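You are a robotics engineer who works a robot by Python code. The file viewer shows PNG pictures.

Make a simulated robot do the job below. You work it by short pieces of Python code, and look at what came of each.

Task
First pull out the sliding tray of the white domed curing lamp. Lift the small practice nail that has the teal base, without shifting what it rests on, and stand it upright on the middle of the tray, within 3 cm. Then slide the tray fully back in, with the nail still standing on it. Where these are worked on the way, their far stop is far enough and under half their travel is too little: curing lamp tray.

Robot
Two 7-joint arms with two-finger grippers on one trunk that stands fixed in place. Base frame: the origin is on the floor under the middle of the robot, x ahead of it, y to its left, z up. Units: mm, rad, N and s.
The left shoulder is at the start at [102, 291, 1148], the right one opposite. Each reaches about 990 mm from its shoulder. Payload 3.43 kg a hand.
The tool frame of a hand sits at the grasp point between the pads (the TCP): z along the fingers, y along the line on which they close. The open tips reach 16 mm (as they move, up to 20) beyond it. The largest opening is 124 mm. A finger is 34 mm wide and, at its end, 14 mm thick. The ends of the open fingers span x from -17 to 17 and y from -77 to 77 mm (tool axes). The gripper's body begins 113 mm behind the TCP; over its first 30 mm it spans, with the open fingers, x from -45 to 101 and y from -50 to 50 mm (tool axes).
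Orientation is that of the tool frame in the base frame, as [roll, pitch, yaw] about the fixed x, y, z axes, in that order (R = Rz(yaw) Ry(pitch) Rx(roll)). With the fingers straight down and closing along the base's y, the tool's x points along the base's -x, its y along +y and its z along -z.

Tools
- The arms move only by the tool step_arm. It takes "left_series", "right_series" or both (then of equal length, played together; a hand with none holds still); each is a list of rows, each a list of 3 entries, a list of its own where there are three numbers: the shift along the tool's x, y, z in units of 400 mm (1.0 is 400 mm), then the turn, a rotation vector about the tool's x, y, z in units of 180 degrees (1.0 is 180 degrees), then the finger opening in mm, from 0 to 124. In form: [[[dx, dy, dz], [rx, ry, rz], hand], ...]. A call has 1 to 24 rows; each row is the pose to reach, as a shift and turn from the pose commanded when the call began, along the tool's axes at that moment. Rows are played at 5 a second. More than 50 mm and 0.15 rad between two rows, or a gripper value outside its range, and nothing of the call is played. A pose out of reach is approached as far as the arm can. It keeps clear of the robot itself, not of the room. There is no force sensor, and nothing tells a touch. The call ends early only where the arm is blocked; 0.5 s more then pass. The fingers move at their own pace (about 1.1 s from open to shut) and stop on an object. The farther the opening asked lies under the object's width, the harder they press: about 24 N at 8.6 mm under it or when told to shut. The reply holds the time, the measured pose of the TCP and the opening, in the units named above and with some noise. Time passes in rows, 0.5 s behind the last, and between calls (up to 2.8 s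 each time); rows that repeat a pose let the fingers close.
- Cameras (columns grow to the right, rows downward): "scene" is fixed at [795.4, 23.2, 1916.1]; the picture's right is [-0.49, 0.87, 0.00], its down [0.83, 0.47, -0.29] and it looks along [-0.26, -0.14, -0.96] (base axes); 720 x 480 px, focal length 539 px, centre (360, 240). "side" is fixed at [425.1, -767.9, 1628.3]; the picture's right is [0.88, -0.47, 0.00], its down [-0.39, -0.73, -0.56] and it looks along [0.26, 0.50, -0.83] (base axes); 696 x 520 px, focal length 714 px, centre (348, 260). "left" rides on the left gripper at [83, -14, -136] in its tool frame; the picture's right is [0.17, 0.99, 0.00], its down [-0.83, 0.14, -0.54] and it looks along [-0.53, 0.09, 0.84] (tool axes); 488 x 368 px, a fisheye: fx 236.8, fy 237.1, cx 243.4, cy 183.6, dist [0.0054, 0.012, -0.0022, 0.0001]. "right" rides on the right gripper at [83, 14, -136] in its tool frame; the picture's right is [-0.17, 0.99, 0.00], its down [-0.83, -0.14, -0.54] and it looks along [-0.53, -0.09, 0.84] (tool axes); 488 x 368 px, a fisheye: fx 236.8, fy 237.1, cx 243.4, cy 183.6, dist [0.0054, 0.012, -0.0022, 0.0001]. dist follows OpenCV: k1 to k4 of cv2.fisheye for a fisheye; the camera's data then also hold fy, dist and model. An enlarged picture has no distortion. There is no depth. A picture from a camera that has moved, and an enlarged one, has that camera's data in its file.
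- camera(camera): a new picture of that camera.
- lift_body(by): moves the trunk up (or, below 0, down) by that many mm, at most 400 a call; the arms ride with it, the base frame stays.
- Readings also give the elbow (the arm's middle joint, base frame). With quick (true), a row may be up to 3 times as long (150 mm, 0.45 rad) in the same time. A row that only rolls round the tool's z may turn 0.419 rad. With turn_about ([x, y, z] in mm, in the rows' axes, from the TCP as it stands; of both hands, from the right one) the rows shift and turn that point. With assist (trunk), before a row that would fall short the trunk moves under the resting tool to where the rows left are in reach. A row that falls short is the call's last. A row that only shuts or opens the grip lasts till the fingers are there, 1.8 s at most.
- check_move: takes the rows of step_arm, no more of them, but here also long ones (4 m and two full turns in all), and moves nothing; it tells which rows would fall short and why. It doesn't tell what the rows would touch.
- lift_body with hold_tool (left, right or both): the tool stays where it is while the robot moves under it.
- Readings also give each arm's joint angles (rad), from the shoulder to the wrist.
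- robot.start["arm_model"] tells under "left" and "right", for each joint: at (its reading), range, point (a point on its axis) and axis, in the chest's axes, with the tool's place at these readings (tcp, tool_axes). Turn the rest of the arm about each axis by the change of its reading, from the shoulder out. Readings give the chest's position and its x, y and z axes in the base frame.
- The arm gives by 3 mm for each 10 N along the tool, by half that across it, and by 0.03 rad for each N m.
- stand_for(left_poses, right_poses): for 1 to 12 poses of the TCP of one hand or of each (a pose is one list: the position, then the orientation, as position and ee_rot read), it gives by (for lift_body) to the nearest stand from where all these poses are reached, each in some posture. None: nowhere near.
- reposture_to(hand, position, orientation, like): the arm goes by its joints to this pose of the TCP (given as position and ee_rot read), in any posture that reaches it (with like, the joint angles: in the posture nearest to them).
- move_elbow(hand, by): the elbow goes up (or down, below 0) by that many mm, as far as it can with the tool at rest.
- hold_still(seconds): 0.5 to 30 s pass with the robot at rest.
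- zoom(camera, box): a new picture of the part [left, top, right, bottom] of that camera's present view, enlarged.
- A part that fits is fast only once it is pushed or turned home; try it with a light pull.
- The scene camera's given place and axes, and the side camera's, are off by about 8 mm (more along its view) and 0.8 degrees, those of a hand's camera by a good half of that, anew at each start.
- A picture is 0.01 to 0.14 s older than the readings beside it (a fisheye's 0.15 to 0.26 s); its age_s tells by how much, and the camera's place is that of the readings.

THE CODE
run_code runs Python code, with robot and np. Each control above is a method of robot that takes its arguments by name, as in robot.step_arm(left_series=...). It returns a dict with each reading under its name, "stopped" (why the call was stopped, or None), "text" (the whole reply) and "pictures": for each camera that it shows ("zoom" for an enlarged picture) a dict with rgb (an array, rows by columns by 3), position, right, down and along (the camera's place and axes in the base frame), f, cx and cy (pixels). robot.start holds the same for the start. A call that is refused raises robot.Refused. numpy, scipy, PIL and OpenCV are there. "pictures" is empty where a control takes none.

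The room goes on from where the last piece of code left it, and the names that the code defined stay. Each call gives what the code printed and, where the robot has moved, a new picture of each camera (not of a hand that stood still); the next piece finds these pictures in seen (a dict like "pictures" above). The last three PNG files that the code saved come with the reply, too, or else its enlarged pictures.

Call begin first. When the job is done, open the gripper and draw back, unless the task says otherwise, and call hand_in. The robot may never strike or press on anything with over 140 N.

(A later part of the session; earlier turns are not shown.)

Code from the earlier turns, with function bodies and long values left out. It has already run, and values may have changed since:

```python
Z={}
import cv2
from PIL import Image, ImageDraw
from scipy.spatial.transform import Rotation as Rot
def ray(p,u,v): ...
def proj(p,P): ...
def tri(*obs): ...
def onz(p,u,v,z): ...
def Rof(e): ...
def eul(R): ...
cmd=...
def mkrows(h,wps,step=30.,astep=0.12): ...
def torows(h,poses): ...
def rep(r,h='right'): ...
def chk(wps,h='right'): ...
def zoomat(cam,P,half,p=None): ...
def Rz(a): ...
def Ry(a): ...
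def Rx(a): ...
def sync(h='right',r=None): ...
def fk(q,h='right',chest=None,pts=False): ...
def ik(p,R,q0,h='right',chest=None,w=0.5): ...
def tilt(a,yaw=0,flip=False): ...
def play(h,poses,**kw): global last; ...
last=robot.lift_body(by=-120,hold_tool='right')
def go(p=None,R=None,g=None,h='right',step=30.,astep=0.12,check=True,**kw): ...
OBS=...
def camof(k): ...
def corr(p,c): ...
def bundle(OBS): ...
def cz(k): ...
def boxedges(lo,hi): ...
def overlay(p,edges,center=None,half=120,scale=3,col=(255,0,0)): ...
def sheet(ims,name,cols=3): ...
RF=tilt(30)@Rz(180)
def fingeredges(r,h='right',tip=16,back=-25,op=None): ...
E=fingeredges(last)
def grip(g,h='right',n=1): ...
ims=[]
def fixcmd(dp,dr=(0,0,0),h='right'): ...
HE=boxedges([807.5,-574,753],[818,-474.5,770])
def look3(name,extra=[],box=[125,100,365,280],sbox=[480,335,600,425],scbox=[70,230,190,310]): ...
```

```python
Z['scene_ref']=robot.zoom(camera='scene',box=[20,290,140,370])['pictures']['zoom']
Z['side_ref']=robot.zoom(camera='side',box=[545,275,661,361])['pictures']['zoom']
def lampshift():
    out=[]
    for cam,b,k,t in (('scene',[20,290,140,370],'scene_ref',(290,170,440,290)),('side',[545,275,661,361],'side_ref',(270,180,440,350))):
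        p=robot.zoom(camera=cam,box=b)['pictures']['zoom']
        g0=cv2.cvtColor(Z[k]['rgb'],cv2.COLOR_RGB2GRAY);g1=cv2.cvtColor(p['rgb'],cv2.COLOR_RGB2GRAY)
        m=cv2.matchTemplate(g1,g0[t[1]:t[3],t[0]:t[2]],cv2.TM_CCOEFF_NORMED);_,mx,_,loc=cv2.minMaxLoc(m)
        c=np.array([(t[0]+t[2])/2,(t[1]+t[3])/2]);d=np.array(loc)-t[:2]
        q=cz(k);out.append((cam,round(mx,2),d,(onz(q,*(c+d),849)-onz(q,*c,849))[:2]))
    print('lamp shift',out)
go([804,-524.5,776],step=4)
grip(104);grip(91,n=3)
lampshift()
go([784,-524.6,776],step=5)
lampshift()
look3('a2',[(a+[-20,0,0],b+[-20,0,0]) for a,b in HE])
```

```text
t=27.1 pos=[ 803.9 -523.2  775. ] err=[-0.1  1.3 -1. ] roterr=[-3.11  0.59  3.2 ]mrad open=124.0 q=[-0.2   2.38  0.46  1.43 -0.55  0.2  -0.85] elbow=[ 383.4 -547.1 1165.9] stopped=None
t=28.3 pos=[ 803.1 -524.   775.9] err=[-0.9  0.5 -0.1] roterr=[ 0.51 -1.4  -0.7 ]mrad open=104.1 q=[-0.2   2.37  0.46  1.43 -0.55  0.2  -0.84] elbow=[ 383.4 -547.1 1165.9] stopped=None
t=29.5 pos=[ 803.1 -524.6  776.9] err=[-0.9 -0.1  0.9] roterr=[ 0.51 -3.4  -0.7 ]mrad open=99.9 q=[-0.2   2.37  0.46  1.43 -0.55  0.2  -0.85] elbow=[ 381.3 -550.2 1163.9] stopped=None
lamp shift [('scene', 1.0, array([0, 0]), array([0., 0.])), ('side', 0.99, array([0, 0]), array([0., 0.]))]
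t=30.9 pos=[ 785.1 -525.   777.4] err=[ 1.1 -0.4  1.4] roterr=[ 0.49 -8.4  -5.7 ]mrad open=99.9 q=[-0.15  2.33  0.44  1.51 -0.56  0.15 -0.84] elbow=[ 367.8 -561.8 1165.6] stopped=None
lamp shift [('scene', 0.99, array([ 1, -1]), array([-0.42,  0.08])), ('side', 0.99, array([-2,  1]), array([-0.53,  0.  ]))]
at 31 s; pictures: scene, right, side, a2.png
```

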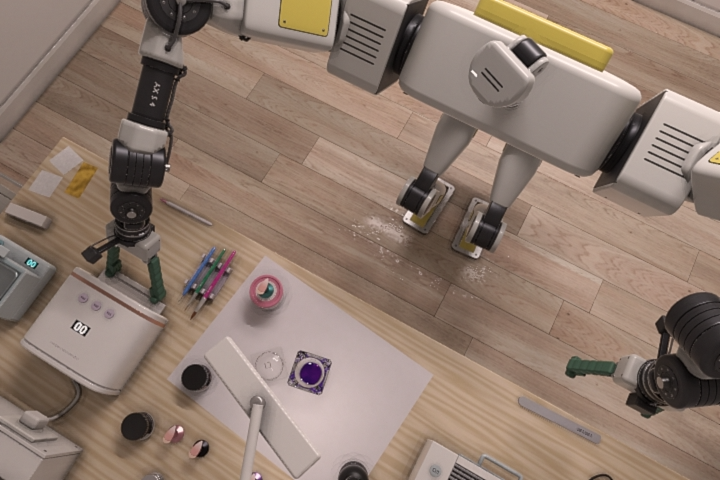

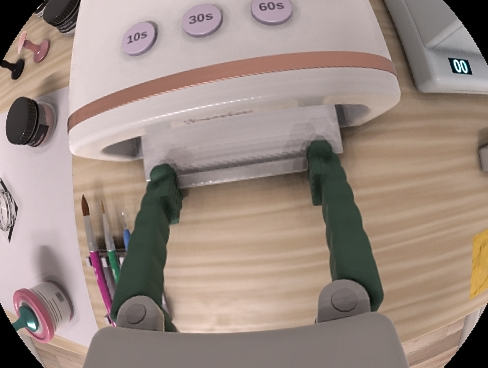

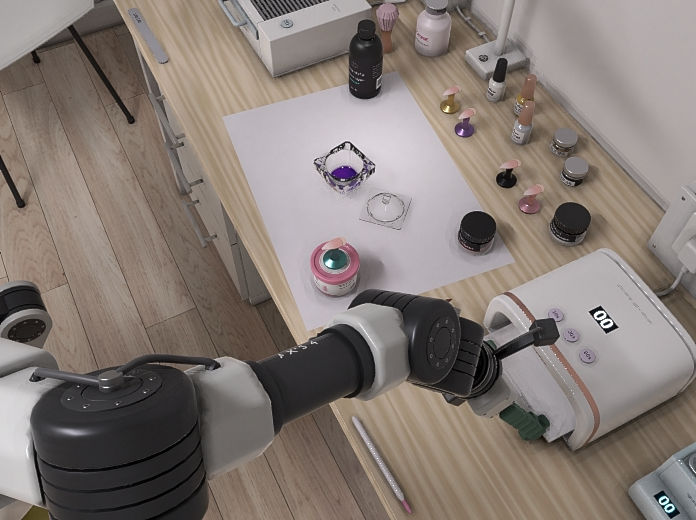

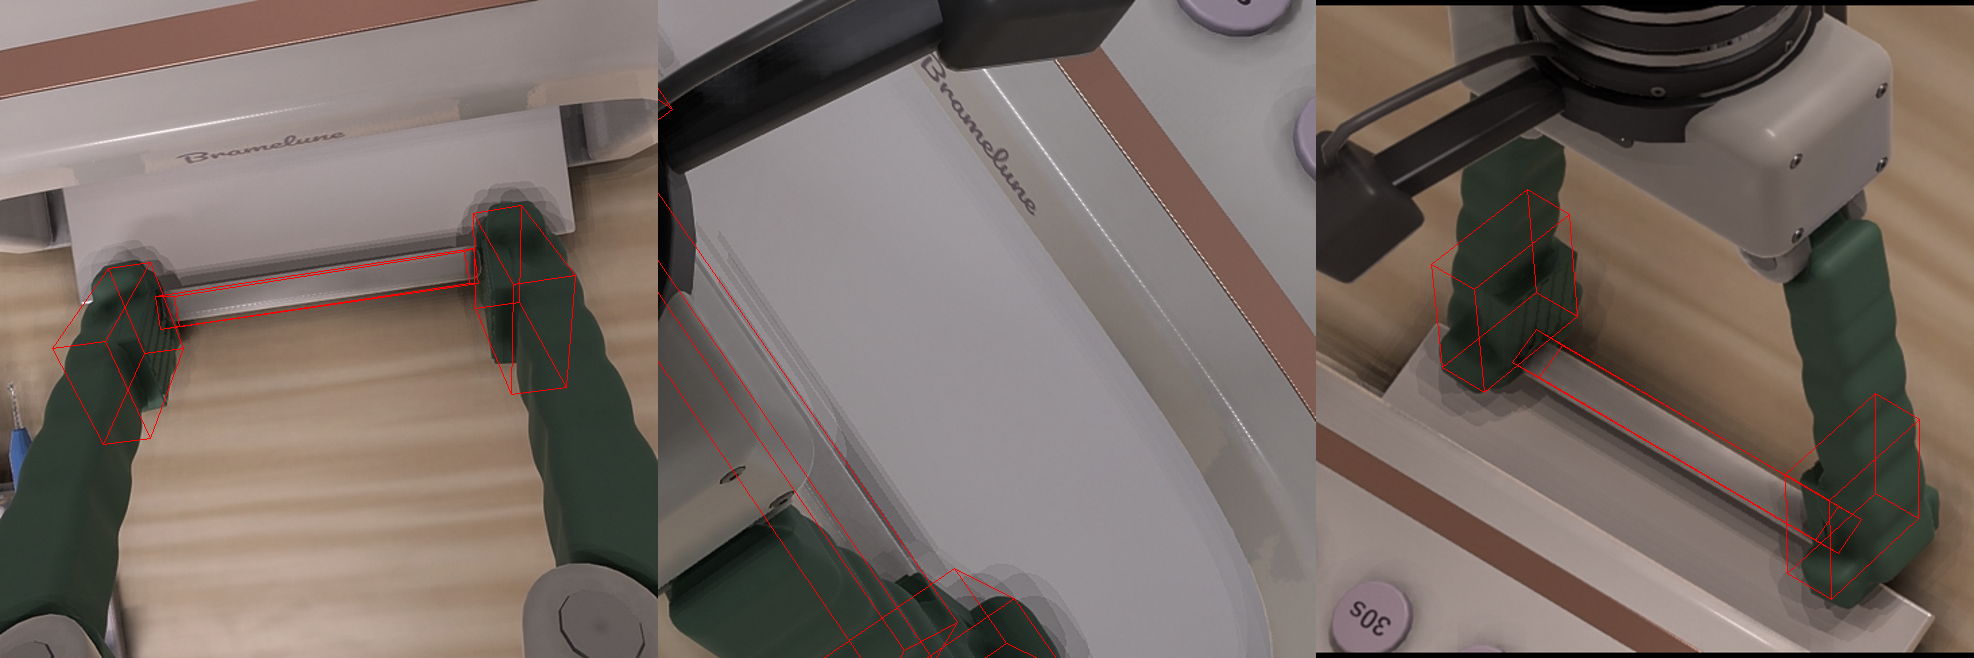

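```python
def lampshift():
    out=[]
    for cam,b,k,t in (('scene',[20,290,140,370],'scene_ref',(290,170,440,290)),('side',[545,275,661,361],'side_ref',(270,180,440,350))):
        p=robot.zoom(camera=cam,box=b)['pictures']['zoom']
        g0=cv2.cvtColor(Z[k]['rgb'],cv2.COLOR_RGB2GRAY);g1=cv2.cvtColor(p['rgb'],cv2.COLOR_RGB2GRAY)
        m=cv2.matchTemplate(g1,g0[t[1]:t[3],t[0]:t[2]],cv2.TM_CCOEFF_NORMED);_,mx,_,loc=cv2.minMaxLoc(m)
        c=np.array([(t[0]+t[2])/2,(t[1]+t[3])/2]);d=np.array(loc)-t[:2]
        q=cz(k);out.append((mx,(onz(q,*(c+d),849)-onz(q,*c,849))[:2]))
    print('   lamp shift',[(round(a,2),b) for a,b in out])
    return max(out,key=lambda a:a[0])[1]
prev=np.array([-0.5,0]);d=20
for d in [35,50,65,75,85,93,101,109,117,125,131,137,143,149]:
    go([804-d,-524.5-d*0.0045,776],step=5)
    s=lampshift()
    if np.linalg.norm(s-prev)>1.2 or np.linalg.norm(s)>4 or abs(last['right_opening']-99.9)>2: break
    prev=s
print('d',d)
look3('a3',[(a+[-d,0,0],b+[-d,0,0]) for a,b in HE],sbox=[400,330,600,480],scbox=[70,200,220,300])
```

```text
t=32.0 pos=[ 770.3 -524.3  776.3] err=[1.3  0.36 0.3 ] roterr=[ 0.5 -5.4 -5.7]mrad open=99.9 q=[-0.11  2.3   0.43  1.57 -0.57  0.12 -0.84] elbow=[ 356.  -568.3 1174. ] stopped=None
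   lamp shift [(0.99, array([-0.42,  0.08])), (0.99, array([-0.53,  0.  ]))]
t=33.1 pos=[ 755.5 -524.   776.1] err=[1.5  0.73 0.1 ] roterr=[ 0.49 -5.4  -7.7 ]mrad open=99.9 q=[-0.09  2.27  0.43  1.63 -0.6   0.09 -0.85] elbow=[ 345.5 -577.9 1169.1] stopped=None
   lamp shift [(0.98, array([-0.68, -0.12])), (0.99, array([-0.71,  0.1 ]))]
t=34.2 pos=[ 740.  -522.7  776.4] err=[1.   2.09 0.4 ] roterr=[ 0.5 -3.4 -7.7]mrad open=99.9 q=[-0.05  2.24  0.41  1.68 -0.62  0.07 -0.85] elbow=[ 329.2 -584.9 1170.9] stopped=None
   lamp shift [(0.98, array([-0.84,  0.16])), (0.98, array([-0.87, -0.09]))]
t=35.3 pos=[ 728.7 -523.9  776.1] err=[-0.3   0.94  0.1 ] roterr=[ 0.5 -3.4 -7.7]mrad open=99.9 q=[-0.02  2.21  0.4   1.72 -0.63  0.05 -0.85] elbow=[ 324.2 -590.1 1172.9] stopped=None
   lamp shift [(0.98, array([-1.1 , -0.04])), (0.98, array([-0.87, -0.09]))]
t=36.2 pos=[ 719.  -523.8  776.4] err=[0.   1.08 0.4 ] roterr=[ 0.5 -3.4 -7.7]mrad open=99.9 q=[ 0.    2.2   0.39  1.75 -0.64  0.03 -0.85] elbow=[ 315.  -597.3 1169.5] stopped=None
   lamp shift [(0.98, array([-1.1 , -0.04])), (0.98, array([-1.06,  0.  ]))]
t=37.0 pos=[ 712.  -523.   775.8] err=[ 1.    1.92 -0.2 ] roterr=[ 0.5 -3.4 -7.7]mrad open=99.9 q=[ 0.02  2.18  0.38  1.78 -0.65  0.02 -0.85] elbow=[ 306.6 -601.6 1171.8] stopped=None
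   lamp shift [(0.99, array([-1.1 , -0.04])), (0.99, array([-1.06,  0.  ]))]
t=37.6 pos=[ 705.1 -523.   776.3] err=[2.1  1.95 0.3 ] roterr=[ 0.49 -5.4  -7.7 ]mrad open=99.9 q=[ 0.04  2.16  0.37  1.81 -0.65  0.   -0.86] elbow=[ 300.7 -602.2 1169.2] stopped=None
   lamp shift [(0.98, array([-1.36, -0.24])), (0.99, array([-1.24,  0.1 ]))]
t=38.4 pos=[ 696.6 -524.2  776.5] err=[1.6  0.79 0.5 ] roterr=[ 0.5 -3.4 -5.7]mrad open=99.9 q=[ 0.07  2.15  0.36  1.83 -0.66 -0.01 -0.86] elbow=[ 295.  -607.7 1169.4] stopped=None
   lamp shift [(0.98, array([-1.26,  0.25])), (0.99, array([-1.24,  0.1 ]))]
t=39.1 pos=[ 688.4 -524.2  776.3] err=[1.4  0.83 0.3 ] roterr=[ 0.5 -3.4 -5.7]mrad open=99.9 q=[ 0.09  2.13  0.34  1.86 -0.67 -0.02 -0.86] elbow=[ 286.5 -610.  1168.2] stopped=None
   lamp shift [(0.99, array([-1.26,  0.25])), (0.99, array([-1.24,  0.1 ]))]
t=40.0 pos=[ 683.3 -522.1  775.6] err=[ 4.3   2.96 -0.4 ] roterr=[ -1.39 -11.4   -2.8 ]mrad open=99.9 q=[ 0.11  2.11  0.33  1.88 -0.68 -0.03 -0.87] elbow=[ 283.6 -612.8 1167.1] stopped=None
   lamp shift [(0.99, array([-5.73,  0.86])), (0.99, array([-5.56,  0.97]))]
d 125
at 40 s; pictures: scene, right, side, a3.png
```

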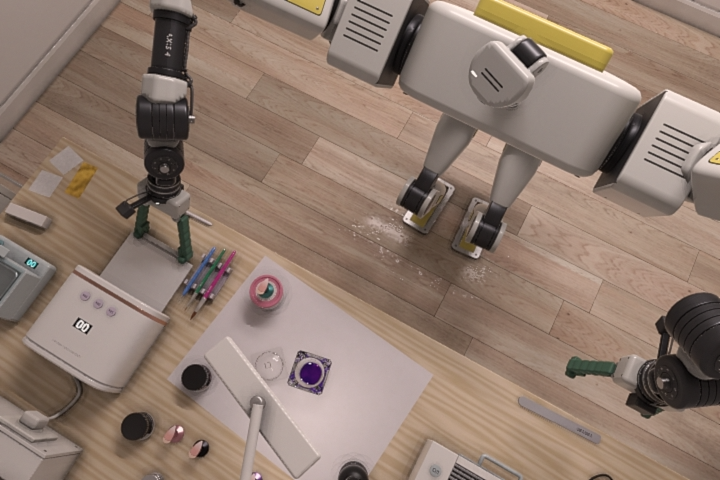

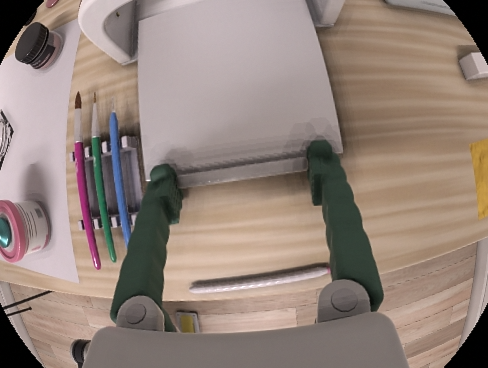

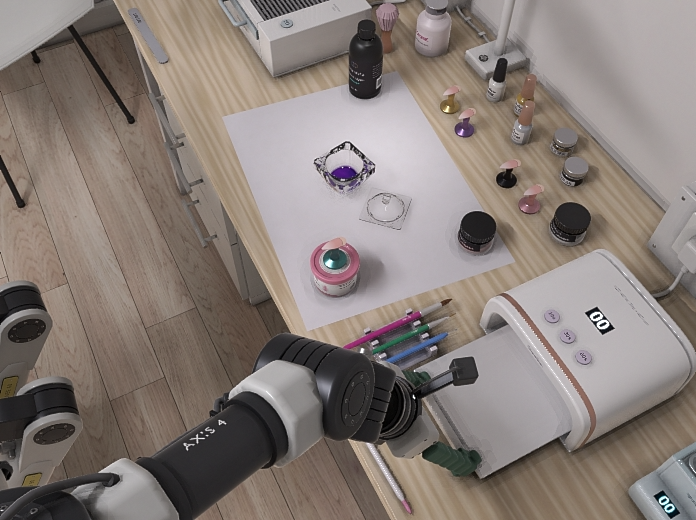

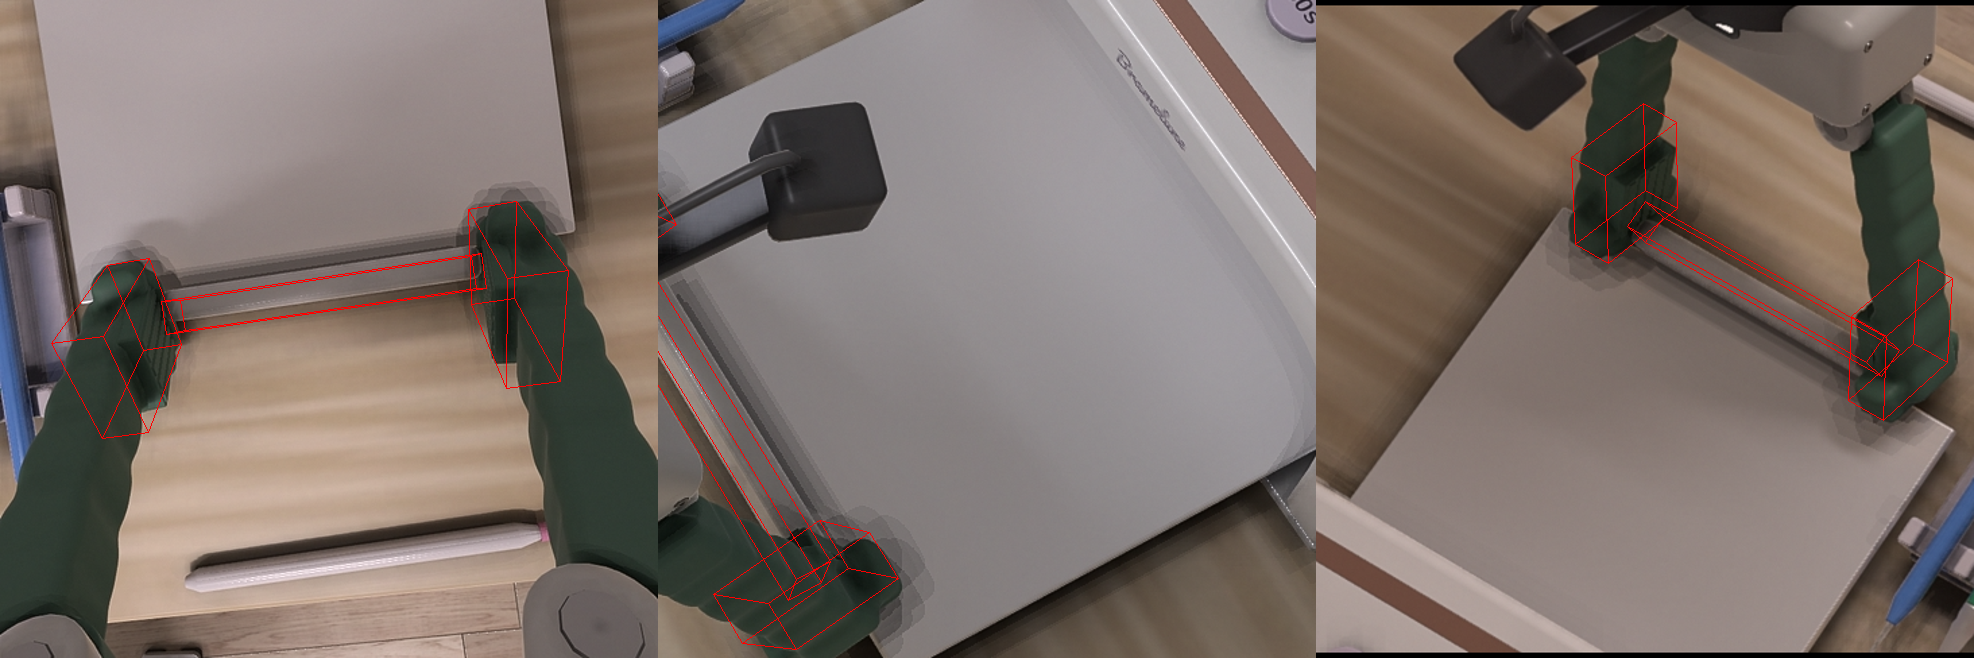

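```python
go([682,-523.5,776],step=3)
grip(118)
go([672,-523.5,800],step=10)
go([700,-523.5,880],step=25)
lampshift()
Z['t1']=zoomat('right',[760,-524,756],100)
Z['side_t1']=robot.zoom(camera='side',box=[380,290,640,490])['pictures']['zoom']
Z['scene_t1']=robot.zoom(camera='scene',box=[60,215,225,325])['pictures']['zoom']
```

```text
t=40.6 pos=[ 683.  -521.7  775.9] err=[ 1.   1.8 -0.1] roterr=[-1.4 -8.4 -6.8]mrad open=99.9 q=[ 0.11  2.12  0.34  1.88 -0.68 -0.03 -0.86] elbow=[ 282.5 -614.7 1167.4] stopped=None
t=41.6 pos=[ 683.4 -520.7  776.2] err=[1.4 2.8 0.2] roterr=[-0.51 -3.4  -0.3 ]mrad open=117.9 q=[ 0.1   2.12  0.34  1.87 -0.68 -0.02 -0.86] elbow=[ 282.9 -612.  1166.5] stopped=None
t=42.5 pos=[ 672.8 -521.4  798.7] err=[ 0.8  2.1 -1.3] roterr=[-0.51 -4.4  -0.3 ]mrad open=117.9 q=[ 0.19  2.11  0.32  1.91 -0.73  0.   -0.86] elbow=[ 268.  -616.1 1174.8] stopped=None
t=43.7 pos=[ 701.9 -522.   878.6] err=[ 1.9  1.5 -1.4] roterr=[ 0.51  0.6  -1.7 ]mrad open=117.9 q=[ 0.25  2.22  0.38  1.78 -0.8   0.18 -0.84] elbow=[ 273.6 -591.6 1214.1] stopped=None
   lamp shift [(0.98, array([-5.99,  0.66])), (0.98, array([-5.9 ,  0.87]))]
at 44 s; pictures: scene, right, side, 161_zoom.png, 162_zoom.png, 163_zoom.png
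```

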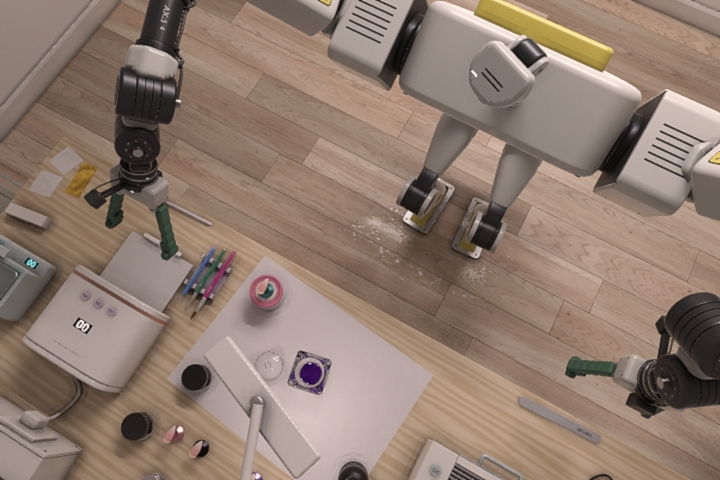

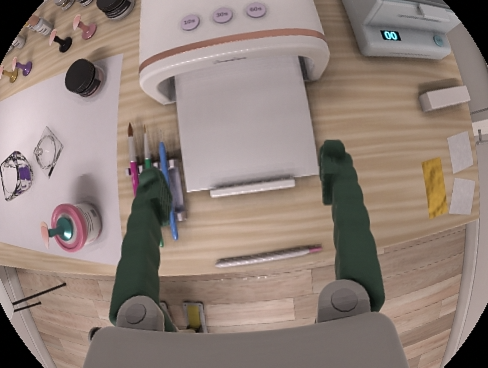

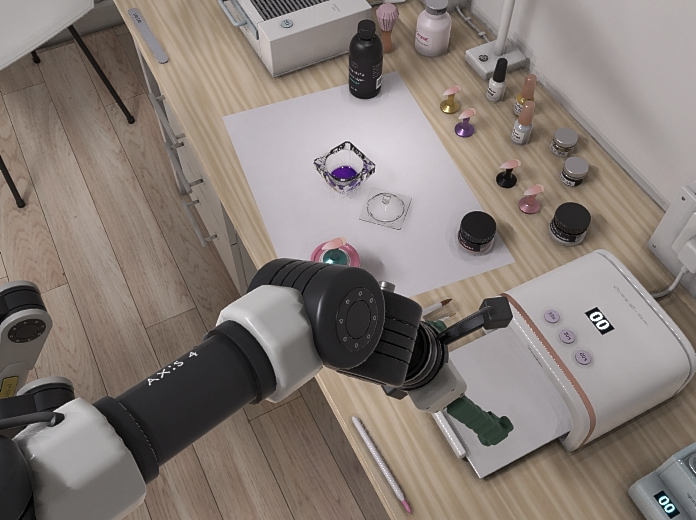

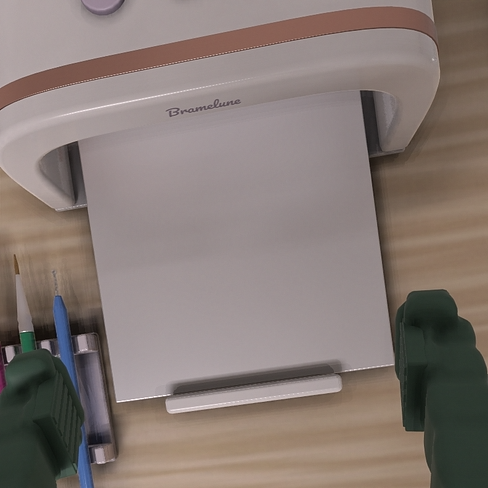

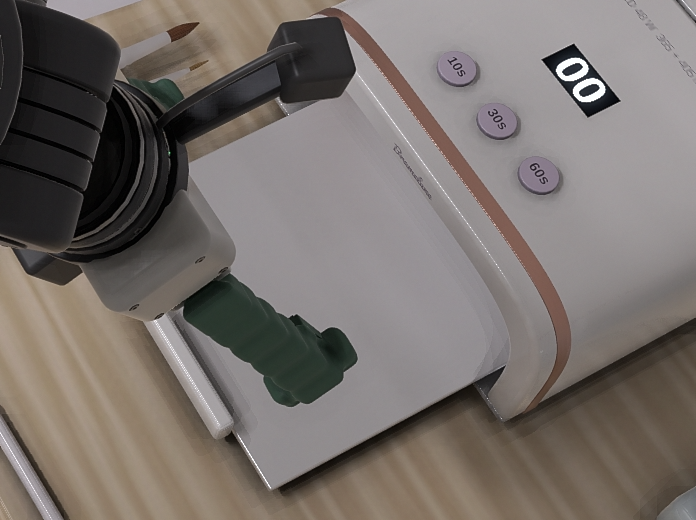

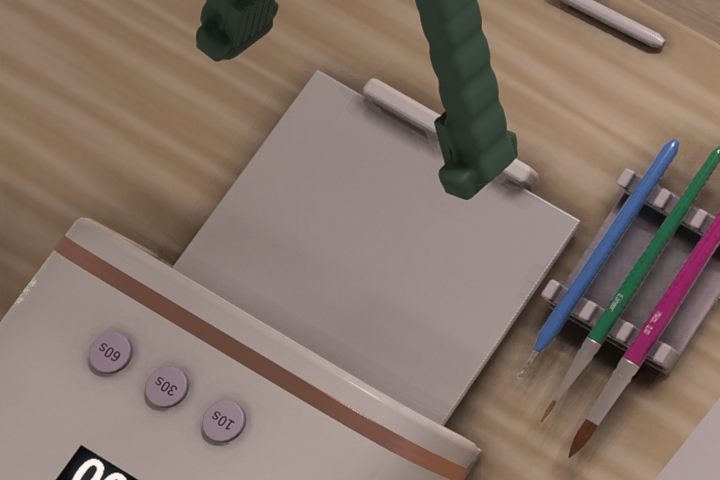

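```python
print('R',tri((cz('t1'),395,365),(cz('side_t1'),272,489),(cz('scene_t1'),319,70)))
print('L',tri((cz('t1'),117,402),(cz('scene_t1'),579,221)),onz(cz('scene_t1'),579,221,756))
fixcmd([0.7,1.3,-0.5])
go([680,-400,900],RF)
Z['n6']=zoomat('right',[668,-258,815],42)
go([650,-258,890],RF)
Z['n7']=zoomat('right',[668,-258,815],42)
```

```text
R (array([ 696.35, -604.83,  756.93]), array([2.  , 0.73, 1.54]))
L (array([ 697.62, -440.64,  755.4 ]), array([0.46, 0.46])) [ 697.21 -440.38  756.  ]
t=45.2 pos=[ 679.4 -400.2  898.2] err=[-0.6 -0.2 -1.8] roterr=[-0.51 -1.4   0.7 ]mrad open=117.9 q=[ 0.24  2.36  0.53  2.   -0.86  0.11 -0.51] elbow=[ 294.4 -550.  1255.8] stopped=None
t=46.5 pos=[ 651.4 -256.9  890.1] err=[1.4 1.1 0.1] roterr=[-4.84 -2.4  -3.8 ]mrad open=117.9 q=[-0.03  2.51  1.01  2.14 -1.13 -0.01 -0.13] elbow=[ 371.  -499.  1240.1] stopped=None
at 47 s; pictures: scene, right, side, 168_zoom.png, 172_zoom.png
```

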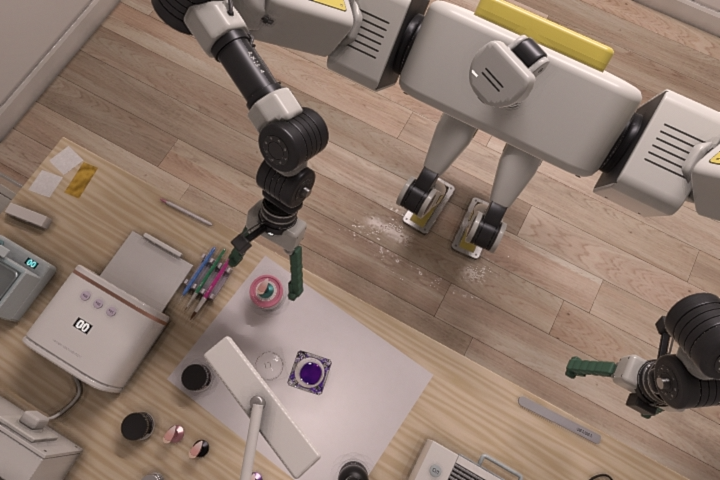

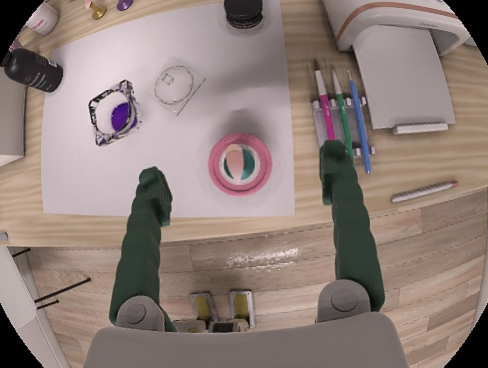

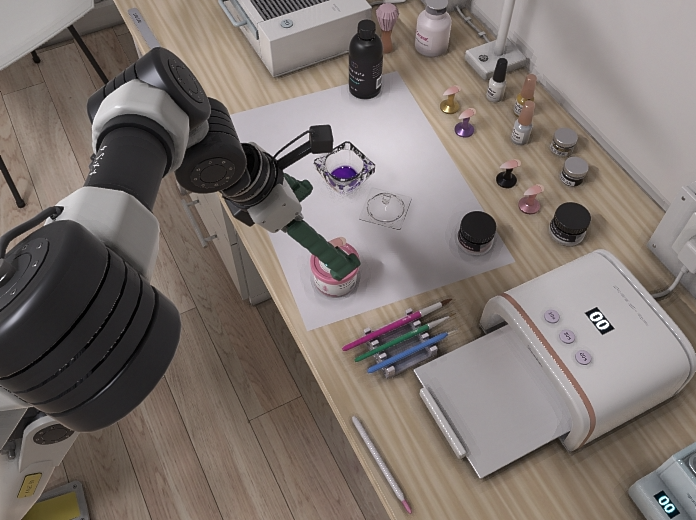

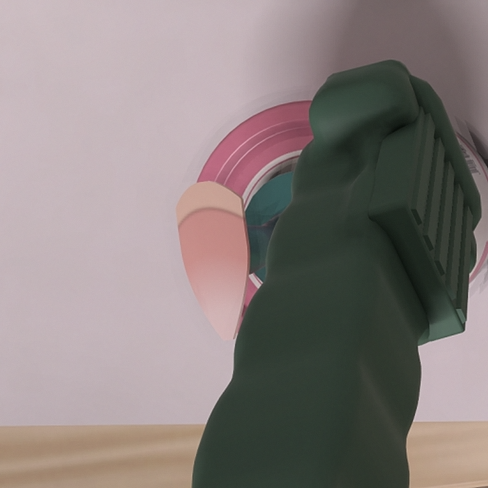

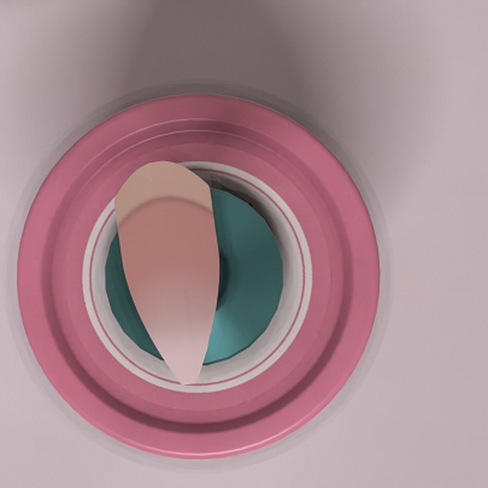

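```python
go([640,-300,900],RF)
go([640,-330,885],tilt(25)@Rz(-95),astep=0.14)
Z['n8']=zoomat('right',[668,-258,815],42)
go([610,-270,880],tilt(28),astep=0.14)
go([610,-265,845],tilt(30))
Z['n9']=zoomat('right',[668,-258,815],42)
```

```text
t=47.4 pos=[ 640.6 -297.5  899.5] err=[ 0.6  2.5 -0.5] roterr=[ 1.38 -0.4   0.8 ]mrad open=117.9 q=[ 0.03  2.38  1.    2.17 -1.16  0.02 -0.23] elbow=[ 345.  -535.1 1230.7] stopped=None
t=49.9 pos=[ 638.7 -329.   883.4] err=[-1.3  1.  -1.6] roterr=[-2.25  1.11 -4.38]mrad open=117.9 q=[-0.05  2.31  1.04  2.09 -1.23  0.08  1.13] elbow=[ 345.7 -556.8 1206.3] stopped=None
t=53.1 pos=[ 611.5 -270.   879.8] err=[ 1.5  0.  -0.2] roterr=[2.28 2.7  7.81]mrad open=117.9 q=[-0.3   2.36  1.42  2.23 -1.45 -0.04  3.01] elbow=[ 390.  -540.2 1164.5] stopped=None
Traceback (most recent call last):
  File "code20", line 6, in <module>
    go([610,-265,845],tilt(30))
    ~~^^^^^^^^^^^^^^^^^^^^^^^^^
  File "code9", line 6, in go
    if 'short' in t: raise RuntimeError(t)
                     ^^^^^^^^^^^^^^^^^^^^^
RuntimeError: right hand would fall short: row 1 (row 1: joint 5, 7 at its end (1 is at the shoulder); short by 35.0 mm and 0.035 rad; the last pose is in reach with the trunk moved by 100.0 mm; with assist the robot looks for a place from which the rows are in reach)
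at 53 s; pictures: scene, right, side, 179_zoom.png
```

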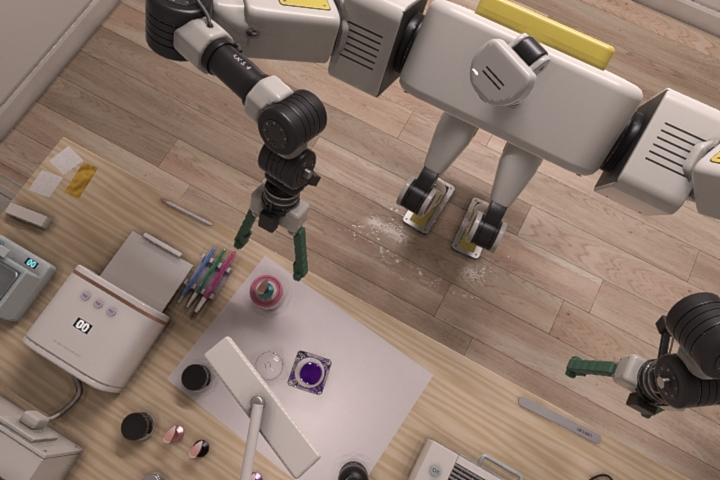

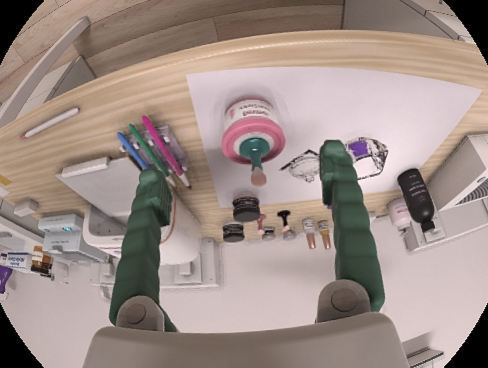

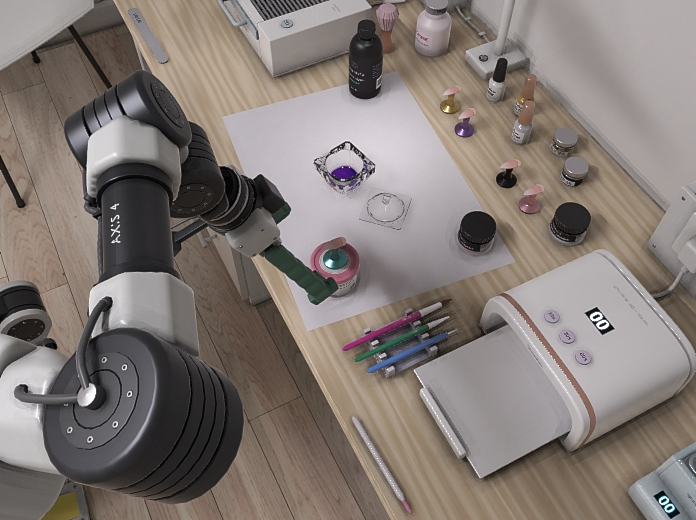

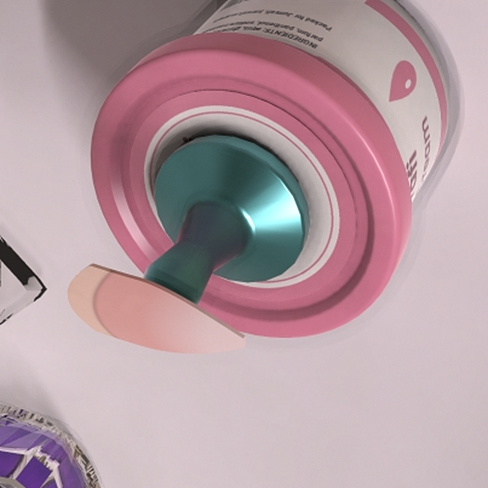

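```python
Z['n9']=zoomat('right',[668,-258,815],42)
OBS['nailtip'].update(n6=(228,340),n7=(185,384),n8=(244,343))
OBS['nailR']=dict(n6=(242,199),n7=(210,186),n8=(91,264),n1=(240,331),side_nail=(404,151))
CAL2,PT2,CS2=bundle(OBS)
def circ(c,r,n=32):
    P=[np.array(c)+r*np.array([np.cos(t),np.sin(t),0]) for t in np.linspace(0,2*np.pi,n+1)]
    return list(zip(P[:-1],P[1:]))
def cz(k): return CS2[k] if k in CS2 else corr(Z[k],CAL2[camof(k)])
print('base',tri((cz('n7'),195,272),(cz('n8'),230,208),(cz('n1'),196,267),(cz('side_nail'),342,237),(cz('scene_nail'),335,241)))
sheet([Image.fromarray(Z['n9']['rgb']).resize((976,976),Image.BICUBIC)],'n9.png',1)
```

```text
[[ 4.7  -7.7  -3.15  4.73 -4.42 -5.22]
 [-0.37 -4.28 -8.93  2.07 -1.89 -7.77]
 [ 9.08  7.34  1.2   7.01 -2.48  0.84]] [2.6  2.43 3.08 0.78 1.17 2.  ]
view noise [4.48 1.44 1.18 6.25 1.96 0.79]
10s [ 867.58 -491.35  848.34] +- [1.08 0.59 2.11] {'l0': 0.3, 'l1': 2.7, 'l2': 0.5, 'l3': 0.6, 'l4': 0.5, 'l5': 1.7, 'l6': 0.9, 'side_lamp': 1.0, 'scene_lamp': 0.2}
30s [ 867.87 -523.72  848.33] +- [1.06 0.58 2.11] {'l0': 0.8, 'l1': 1.7, 'l2': 0.6, 'l3': 0.7, 'l4': 0.8, 'l5': 0.9, 'l6': 0.3, 'side_lamp': 0.9, 'scene_lamp': 0.4}
60s [ 868.19 -556.02  847.94] +- [1.06 0.61 2.11] {'l0': 0.3, 'l1': 1.4, 'l2': 0.6, 'l3': 0.2, 'l4': 0.5, 'l5': 0.6, 'l6': 0.7, 'side_lamp': 0.7, 'scene_lamp': 0.7}
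disp [ 918.15 -523.48  847.26] +- [1.25 0.7  2.14] {'l0': 0.4, 'l1': 0.3, 'l3': 0.6, 'l5': 0.9, 'l6': 0.4, 'side_lamp': 1.6, 'scene_lamp': 0.9}
trayL [ 818.41 -441.58  754.53] +- [1.08 0.59 2.32] {'l0': 1.0, 'l1': 0.8, 'l2': 1.3, 'l3': 1.5, 'l4': 1.4, 'l5': 1.5, 'l6': 2.0, 'side_lamp': 0.9, 'scene_lamp': 0.9}
trayR [ 819.2  -606.67  754.17] +- [1.02 0.62 2.24] {'l0': 0.9, 'l1': 1.5, 'l2': 0.3, 'l3': 1.7, 'l4': 1.9, 'l5': 1.6, 'l6': 0.7, 'side_lamp': 0.0, 'scene_lamp': 0.4}
bodyL [ 822.68 -419.86  749.18] +- [1.66 0.9  2.72] {'l0': 0.2, 'l1': 1.1, 'l3': 1.3, 'side_lamp': 1.3}
bodyR [ 823.38 -628.81  749.81] +- [1.23 0.74 2.3 ] {'l0': 1.5, 'l1': 0.7, 'l2': 0.6, 'l3': 1.0, 'l4': 1.6, 'l5': 1.1, 'side_lamp': 2.5}
dot [ 777.71 -417.25  763.14] +- [0.96 0.63 2.35] {'l0': 0.7, 'l1': 0.7, 'l3': 0.9, 'l5': 0.8, 'l6': 1.6, 'side_lamp': 0.3, 'scene_lamp': 0.6}
paper [ 597.12 -314.86  742.3 ] +- [0.94 0.98 2.55] {'side0': 1.4, 'scene_nail': 0.5, 'n0': 0.6, 'n1': 0.8, 'n5': 1.1}
nailtip [ 651.51 -256.91  836.28] +- [0.96 1.09 2.39] {'side_nail': 0.8, 'scene_nail': 0.6, 'n0': 1.2, 'n1': 0.7, 'n6': 0.8, 'n7': 0.6, 'n8': 1.2}
nailR [ 682.99 -265.43  835.64] +- [1.01 1.09 2.44] {'n6': 0.1, 'n7': 0.6, 'n8': 4.3, 'n1': 1.1, 'side_nail': 2.5}
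base (array([ 671.01, -257.44,  799.37]), array([0.52, 0.38, 0.55, 0.44, 0.77]))
at 53 s; pictures: n9.png
```

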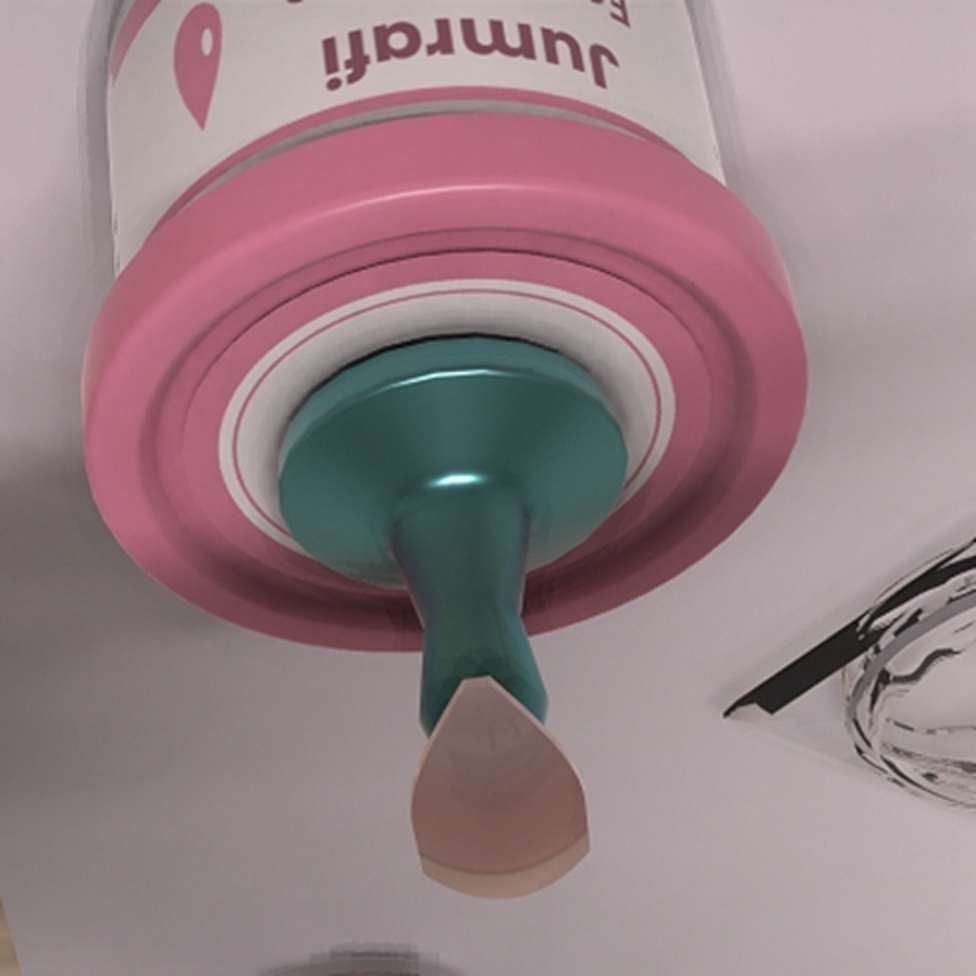

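```python
last=robot.hold_still(seconds=0.5);rep(last)
Z['n9']=zoomat('right',[668,-258,815],42)
cx,cy=671,-257.4
def standedges(cx,cy,z0):
    return circ([cx,cy,z0],15)+circ([cx,cy,z0+4],15)+circ([cx,cy,z0+11],5.5)+circ([cx,cy,z0+23],4)+circ([cx,cy,z0+33],5)
E=standedges(cx,cy,795)+circ([cx+.3,cy,795],30.5)+circ([cx+.3,cy,795],19)
sheet([overlay(cz(k),E,[cx,cy,810],h,300/h) for k,h in [('n1',170),('n7',200),('n8',200),('n9',210),('side_nail',170),('scene_nail',130)]],'h.png')
```

```text
t=53.7 pos=[ 611.8 -270.4  879.4] err=[ 1.8 -0.4 -0.6] roterr=[1.4  1.7  7.34]mrad open=117.9 q=[-0.3   2.36  1.42  2.23 -1.45 -0.04  3.01] elbow=[ 389.6 -539.3 1166. ] stopped=None
at 54 s; pictures: scene, side, h.png
```

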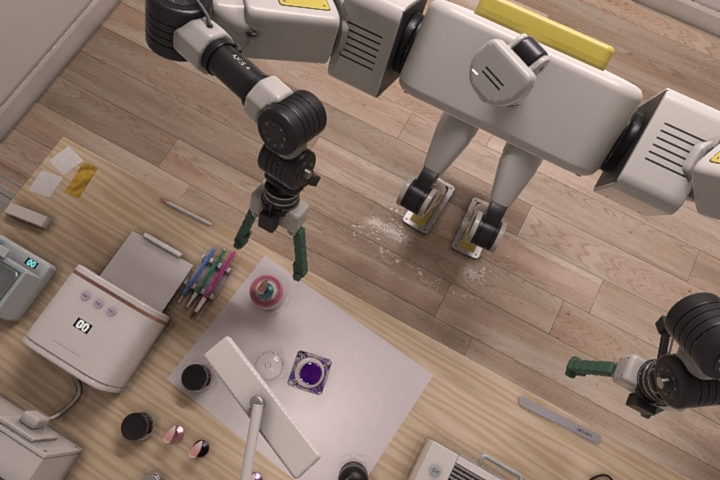

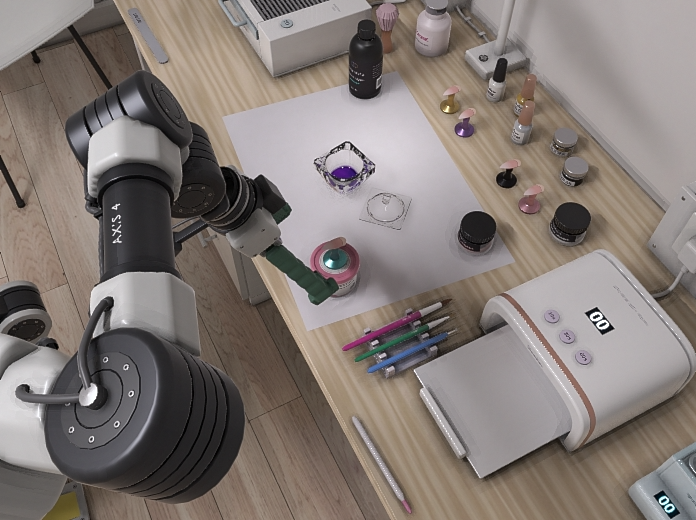

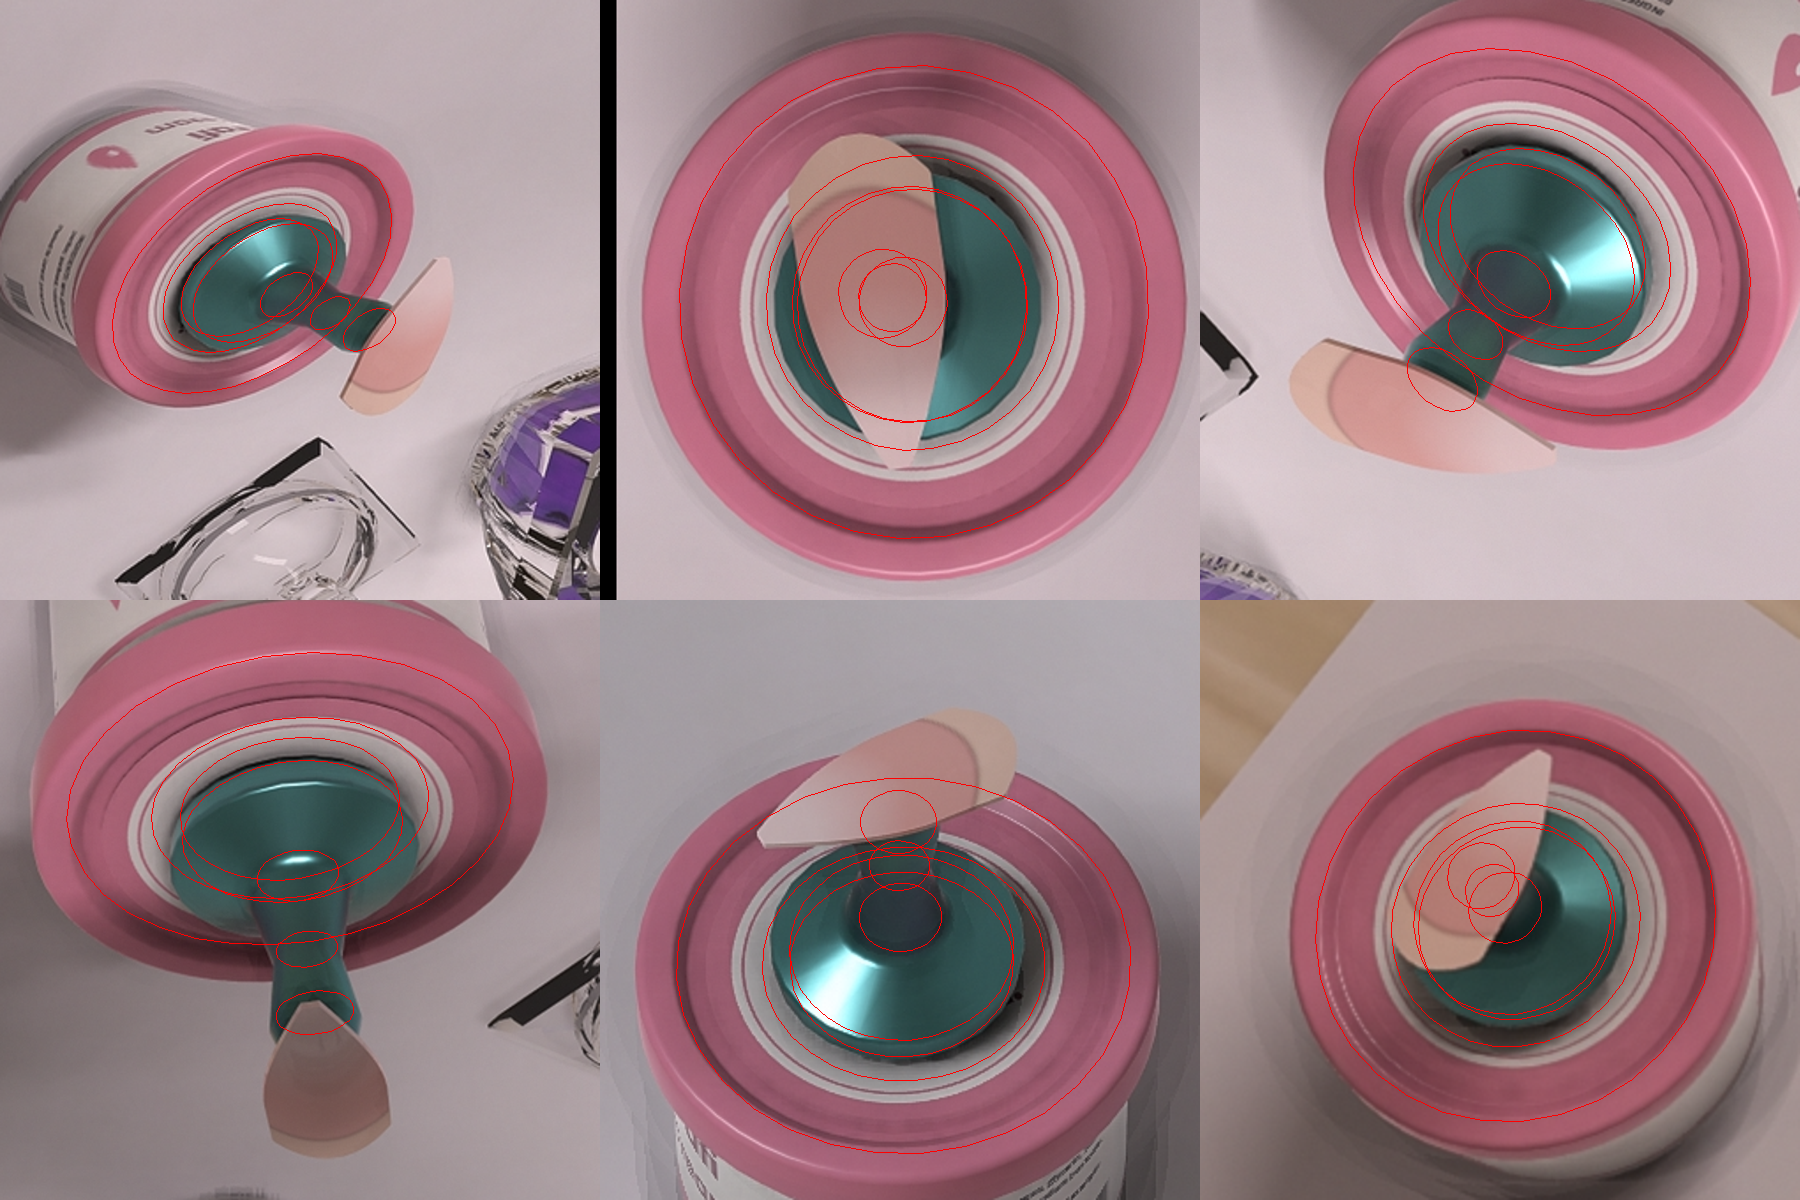

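```python
print('nail L rear',onz(cz('n7'),116,198,836),'R',onz(cz('n7'),210,186,836),'tip',onz(cz('n7'),185,384,836),'wide',onz(cz('n7'),219,250,835),onz(cz('n7'),123,258,835))
go([620,-300,895],tilt(28)@Rz(-90),astep=0.14)
go([640,-290,895],tilt(25)@Rz(180),astep=0.14)
for a in [10,15,20,25]:
    R=tilt(a)@Rz(180)
    ps=mkrows('right',[([667,-257,880],R,None),([667,-257,836],None,None),([667,-257,880],None,None),([740,-523,870],None,None),([779,-523,795],None,None)],40,0.3)
    print(a,len(ps),robot.check_move(right_series=torows('right',ps))['text'])
```

```text
nail L rear [ 683.27 -249.92  836.  ] R [ 682.85 -265.46  836.  ] tip [ 651.54 -256.78  836.  ] wide [ 672.44 -265.36  835.  ] [ 673.49 -249.49  835.  ]
t=56.4 pos=[ 620.1 -299.7  894.7] err=[ 0.1  0.3 -0.3] roterr=[ 0.  -2.9  2.8]mrad open=117.9 q=[-0.03  2.35  1.08  2.21 -1.23  0.03  1.36] elbow=[ 342.9 -546.4 1219.3] stopped=None
t=59.3 pos=[ 640.3 -290.3  894.3] err=[ 0.3 -0.3 -0.7] roterr=[-1.44 -1.67  4.33]mrad open=117.9 q=[ 0.01  2.43  0.99  2.1  -1.16  0.12 -0.25] elbow=[ 356.  -520.8 1234.5] stopped=None
10 16 every row is in reach
15 16 every row is in reach
20 16 every row is in reach
25 16 every row is in reach
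at 59 s; pictures: scene, right, side
```

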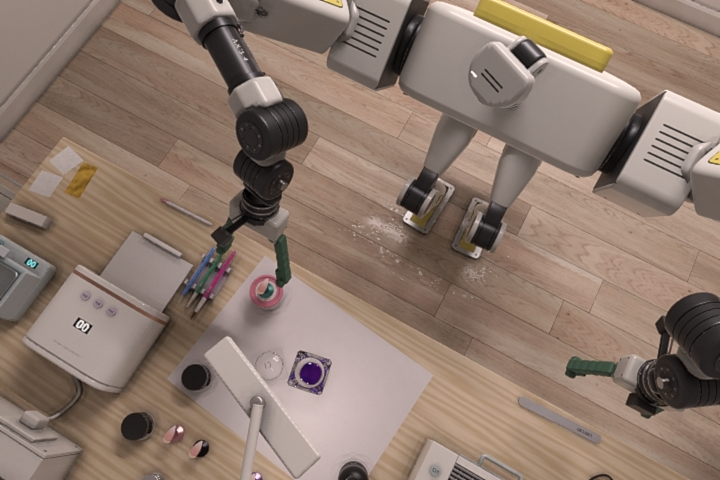

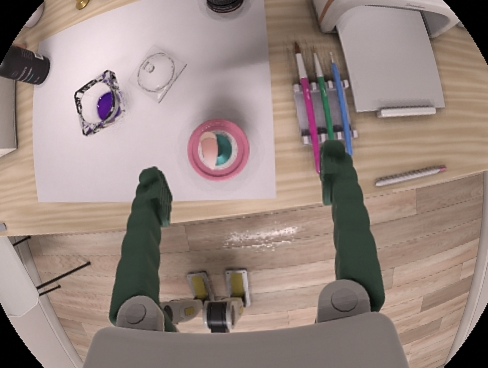

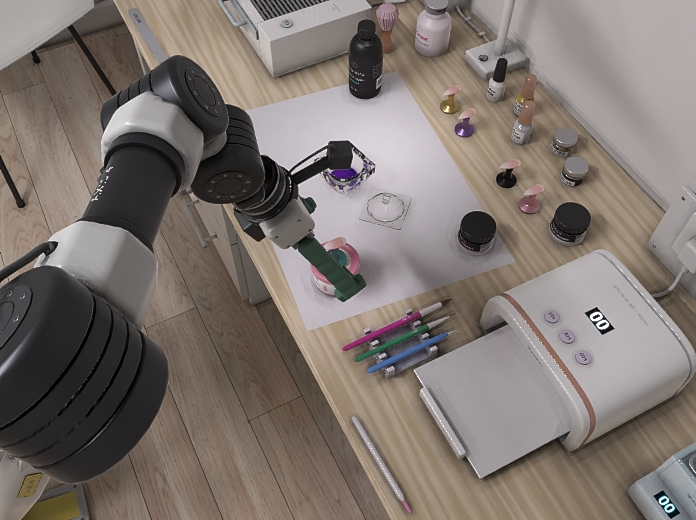

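```python
RG=tilt(15)@Rz(180)
go([660,-257.5,880],RG,step=20)
grip(40)
last=robot.hold_still(seconds=0.5);rep(last)
def look3(name,extra=[],box=[195,115,295,215],sbox=[278,215,394,301],scbox=[207,250,327,330],tip=19):
    E=fingeredges(last,tip=tip,back=-15)+extra;ims=[]
    for cam,b in (('right',box),('side',sbox),('scene',scbox)):
        k=cam+'_'+name;Z[k]=robot.zoom(camera=cam,box=b)['pictures']['zoom'];ims.append(overlay(cz(k),E,None,244,1.35))
    sheet(ims,name+'.png')
def standedges(cx,cy,z0):
    o=np.array([cx,cy,z0+39.5])
    pts=[o+[a,b,0] for a,b in [(-19.5,0.6),(2,8),(12,7.5),(18,0),(12,-8),(2,-8),(-19.5,0.6)]]
    return circ([cx,cy,z0],17)+circ([cx,cy,z0+21],5)+list(zip(pts[:-1],pts[1:]))
look3('b1',standedges(671,-257.4,796.5))
```

```text
t=60.3 pos=[ 661.3 -257.1  878.3] err=[ 1.3  0.4 -1.7] roterr=[0.57 0.8  4.15]mrad open=117.9 q=[-0.14  2.56  1.09  1.85 -1.24  0.28 -0.34] elbow=[ 404.6 -478.5 1222.2] stopped=None
t=61.2 pos=[ 661.  -257.2  878.7] err=[ 1.   0.3 -1.3] roterr=[ 0.57 -1.2   2.15]mrad open=39.6 q=[-0.15  2.56  1.1   1.85 -1.26  0.27 -0.34] elbow=[ 407.5 -477.4 1220.2] stopped=None
t=61.7 pos=[ 661.  -257.2  878.7] err=[ 1.   0.3 -1.3] roterr=[ 0.57 -1.2   2.15]mrad open=39.6 q=[-0.15  2.56  1.1   1.85 -1.26  0.27 -0.34] elbow=[ 407.5 -477.4 1220.2] stopped=None
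at 62 s; pictures: scene, right, side, b1.png
```

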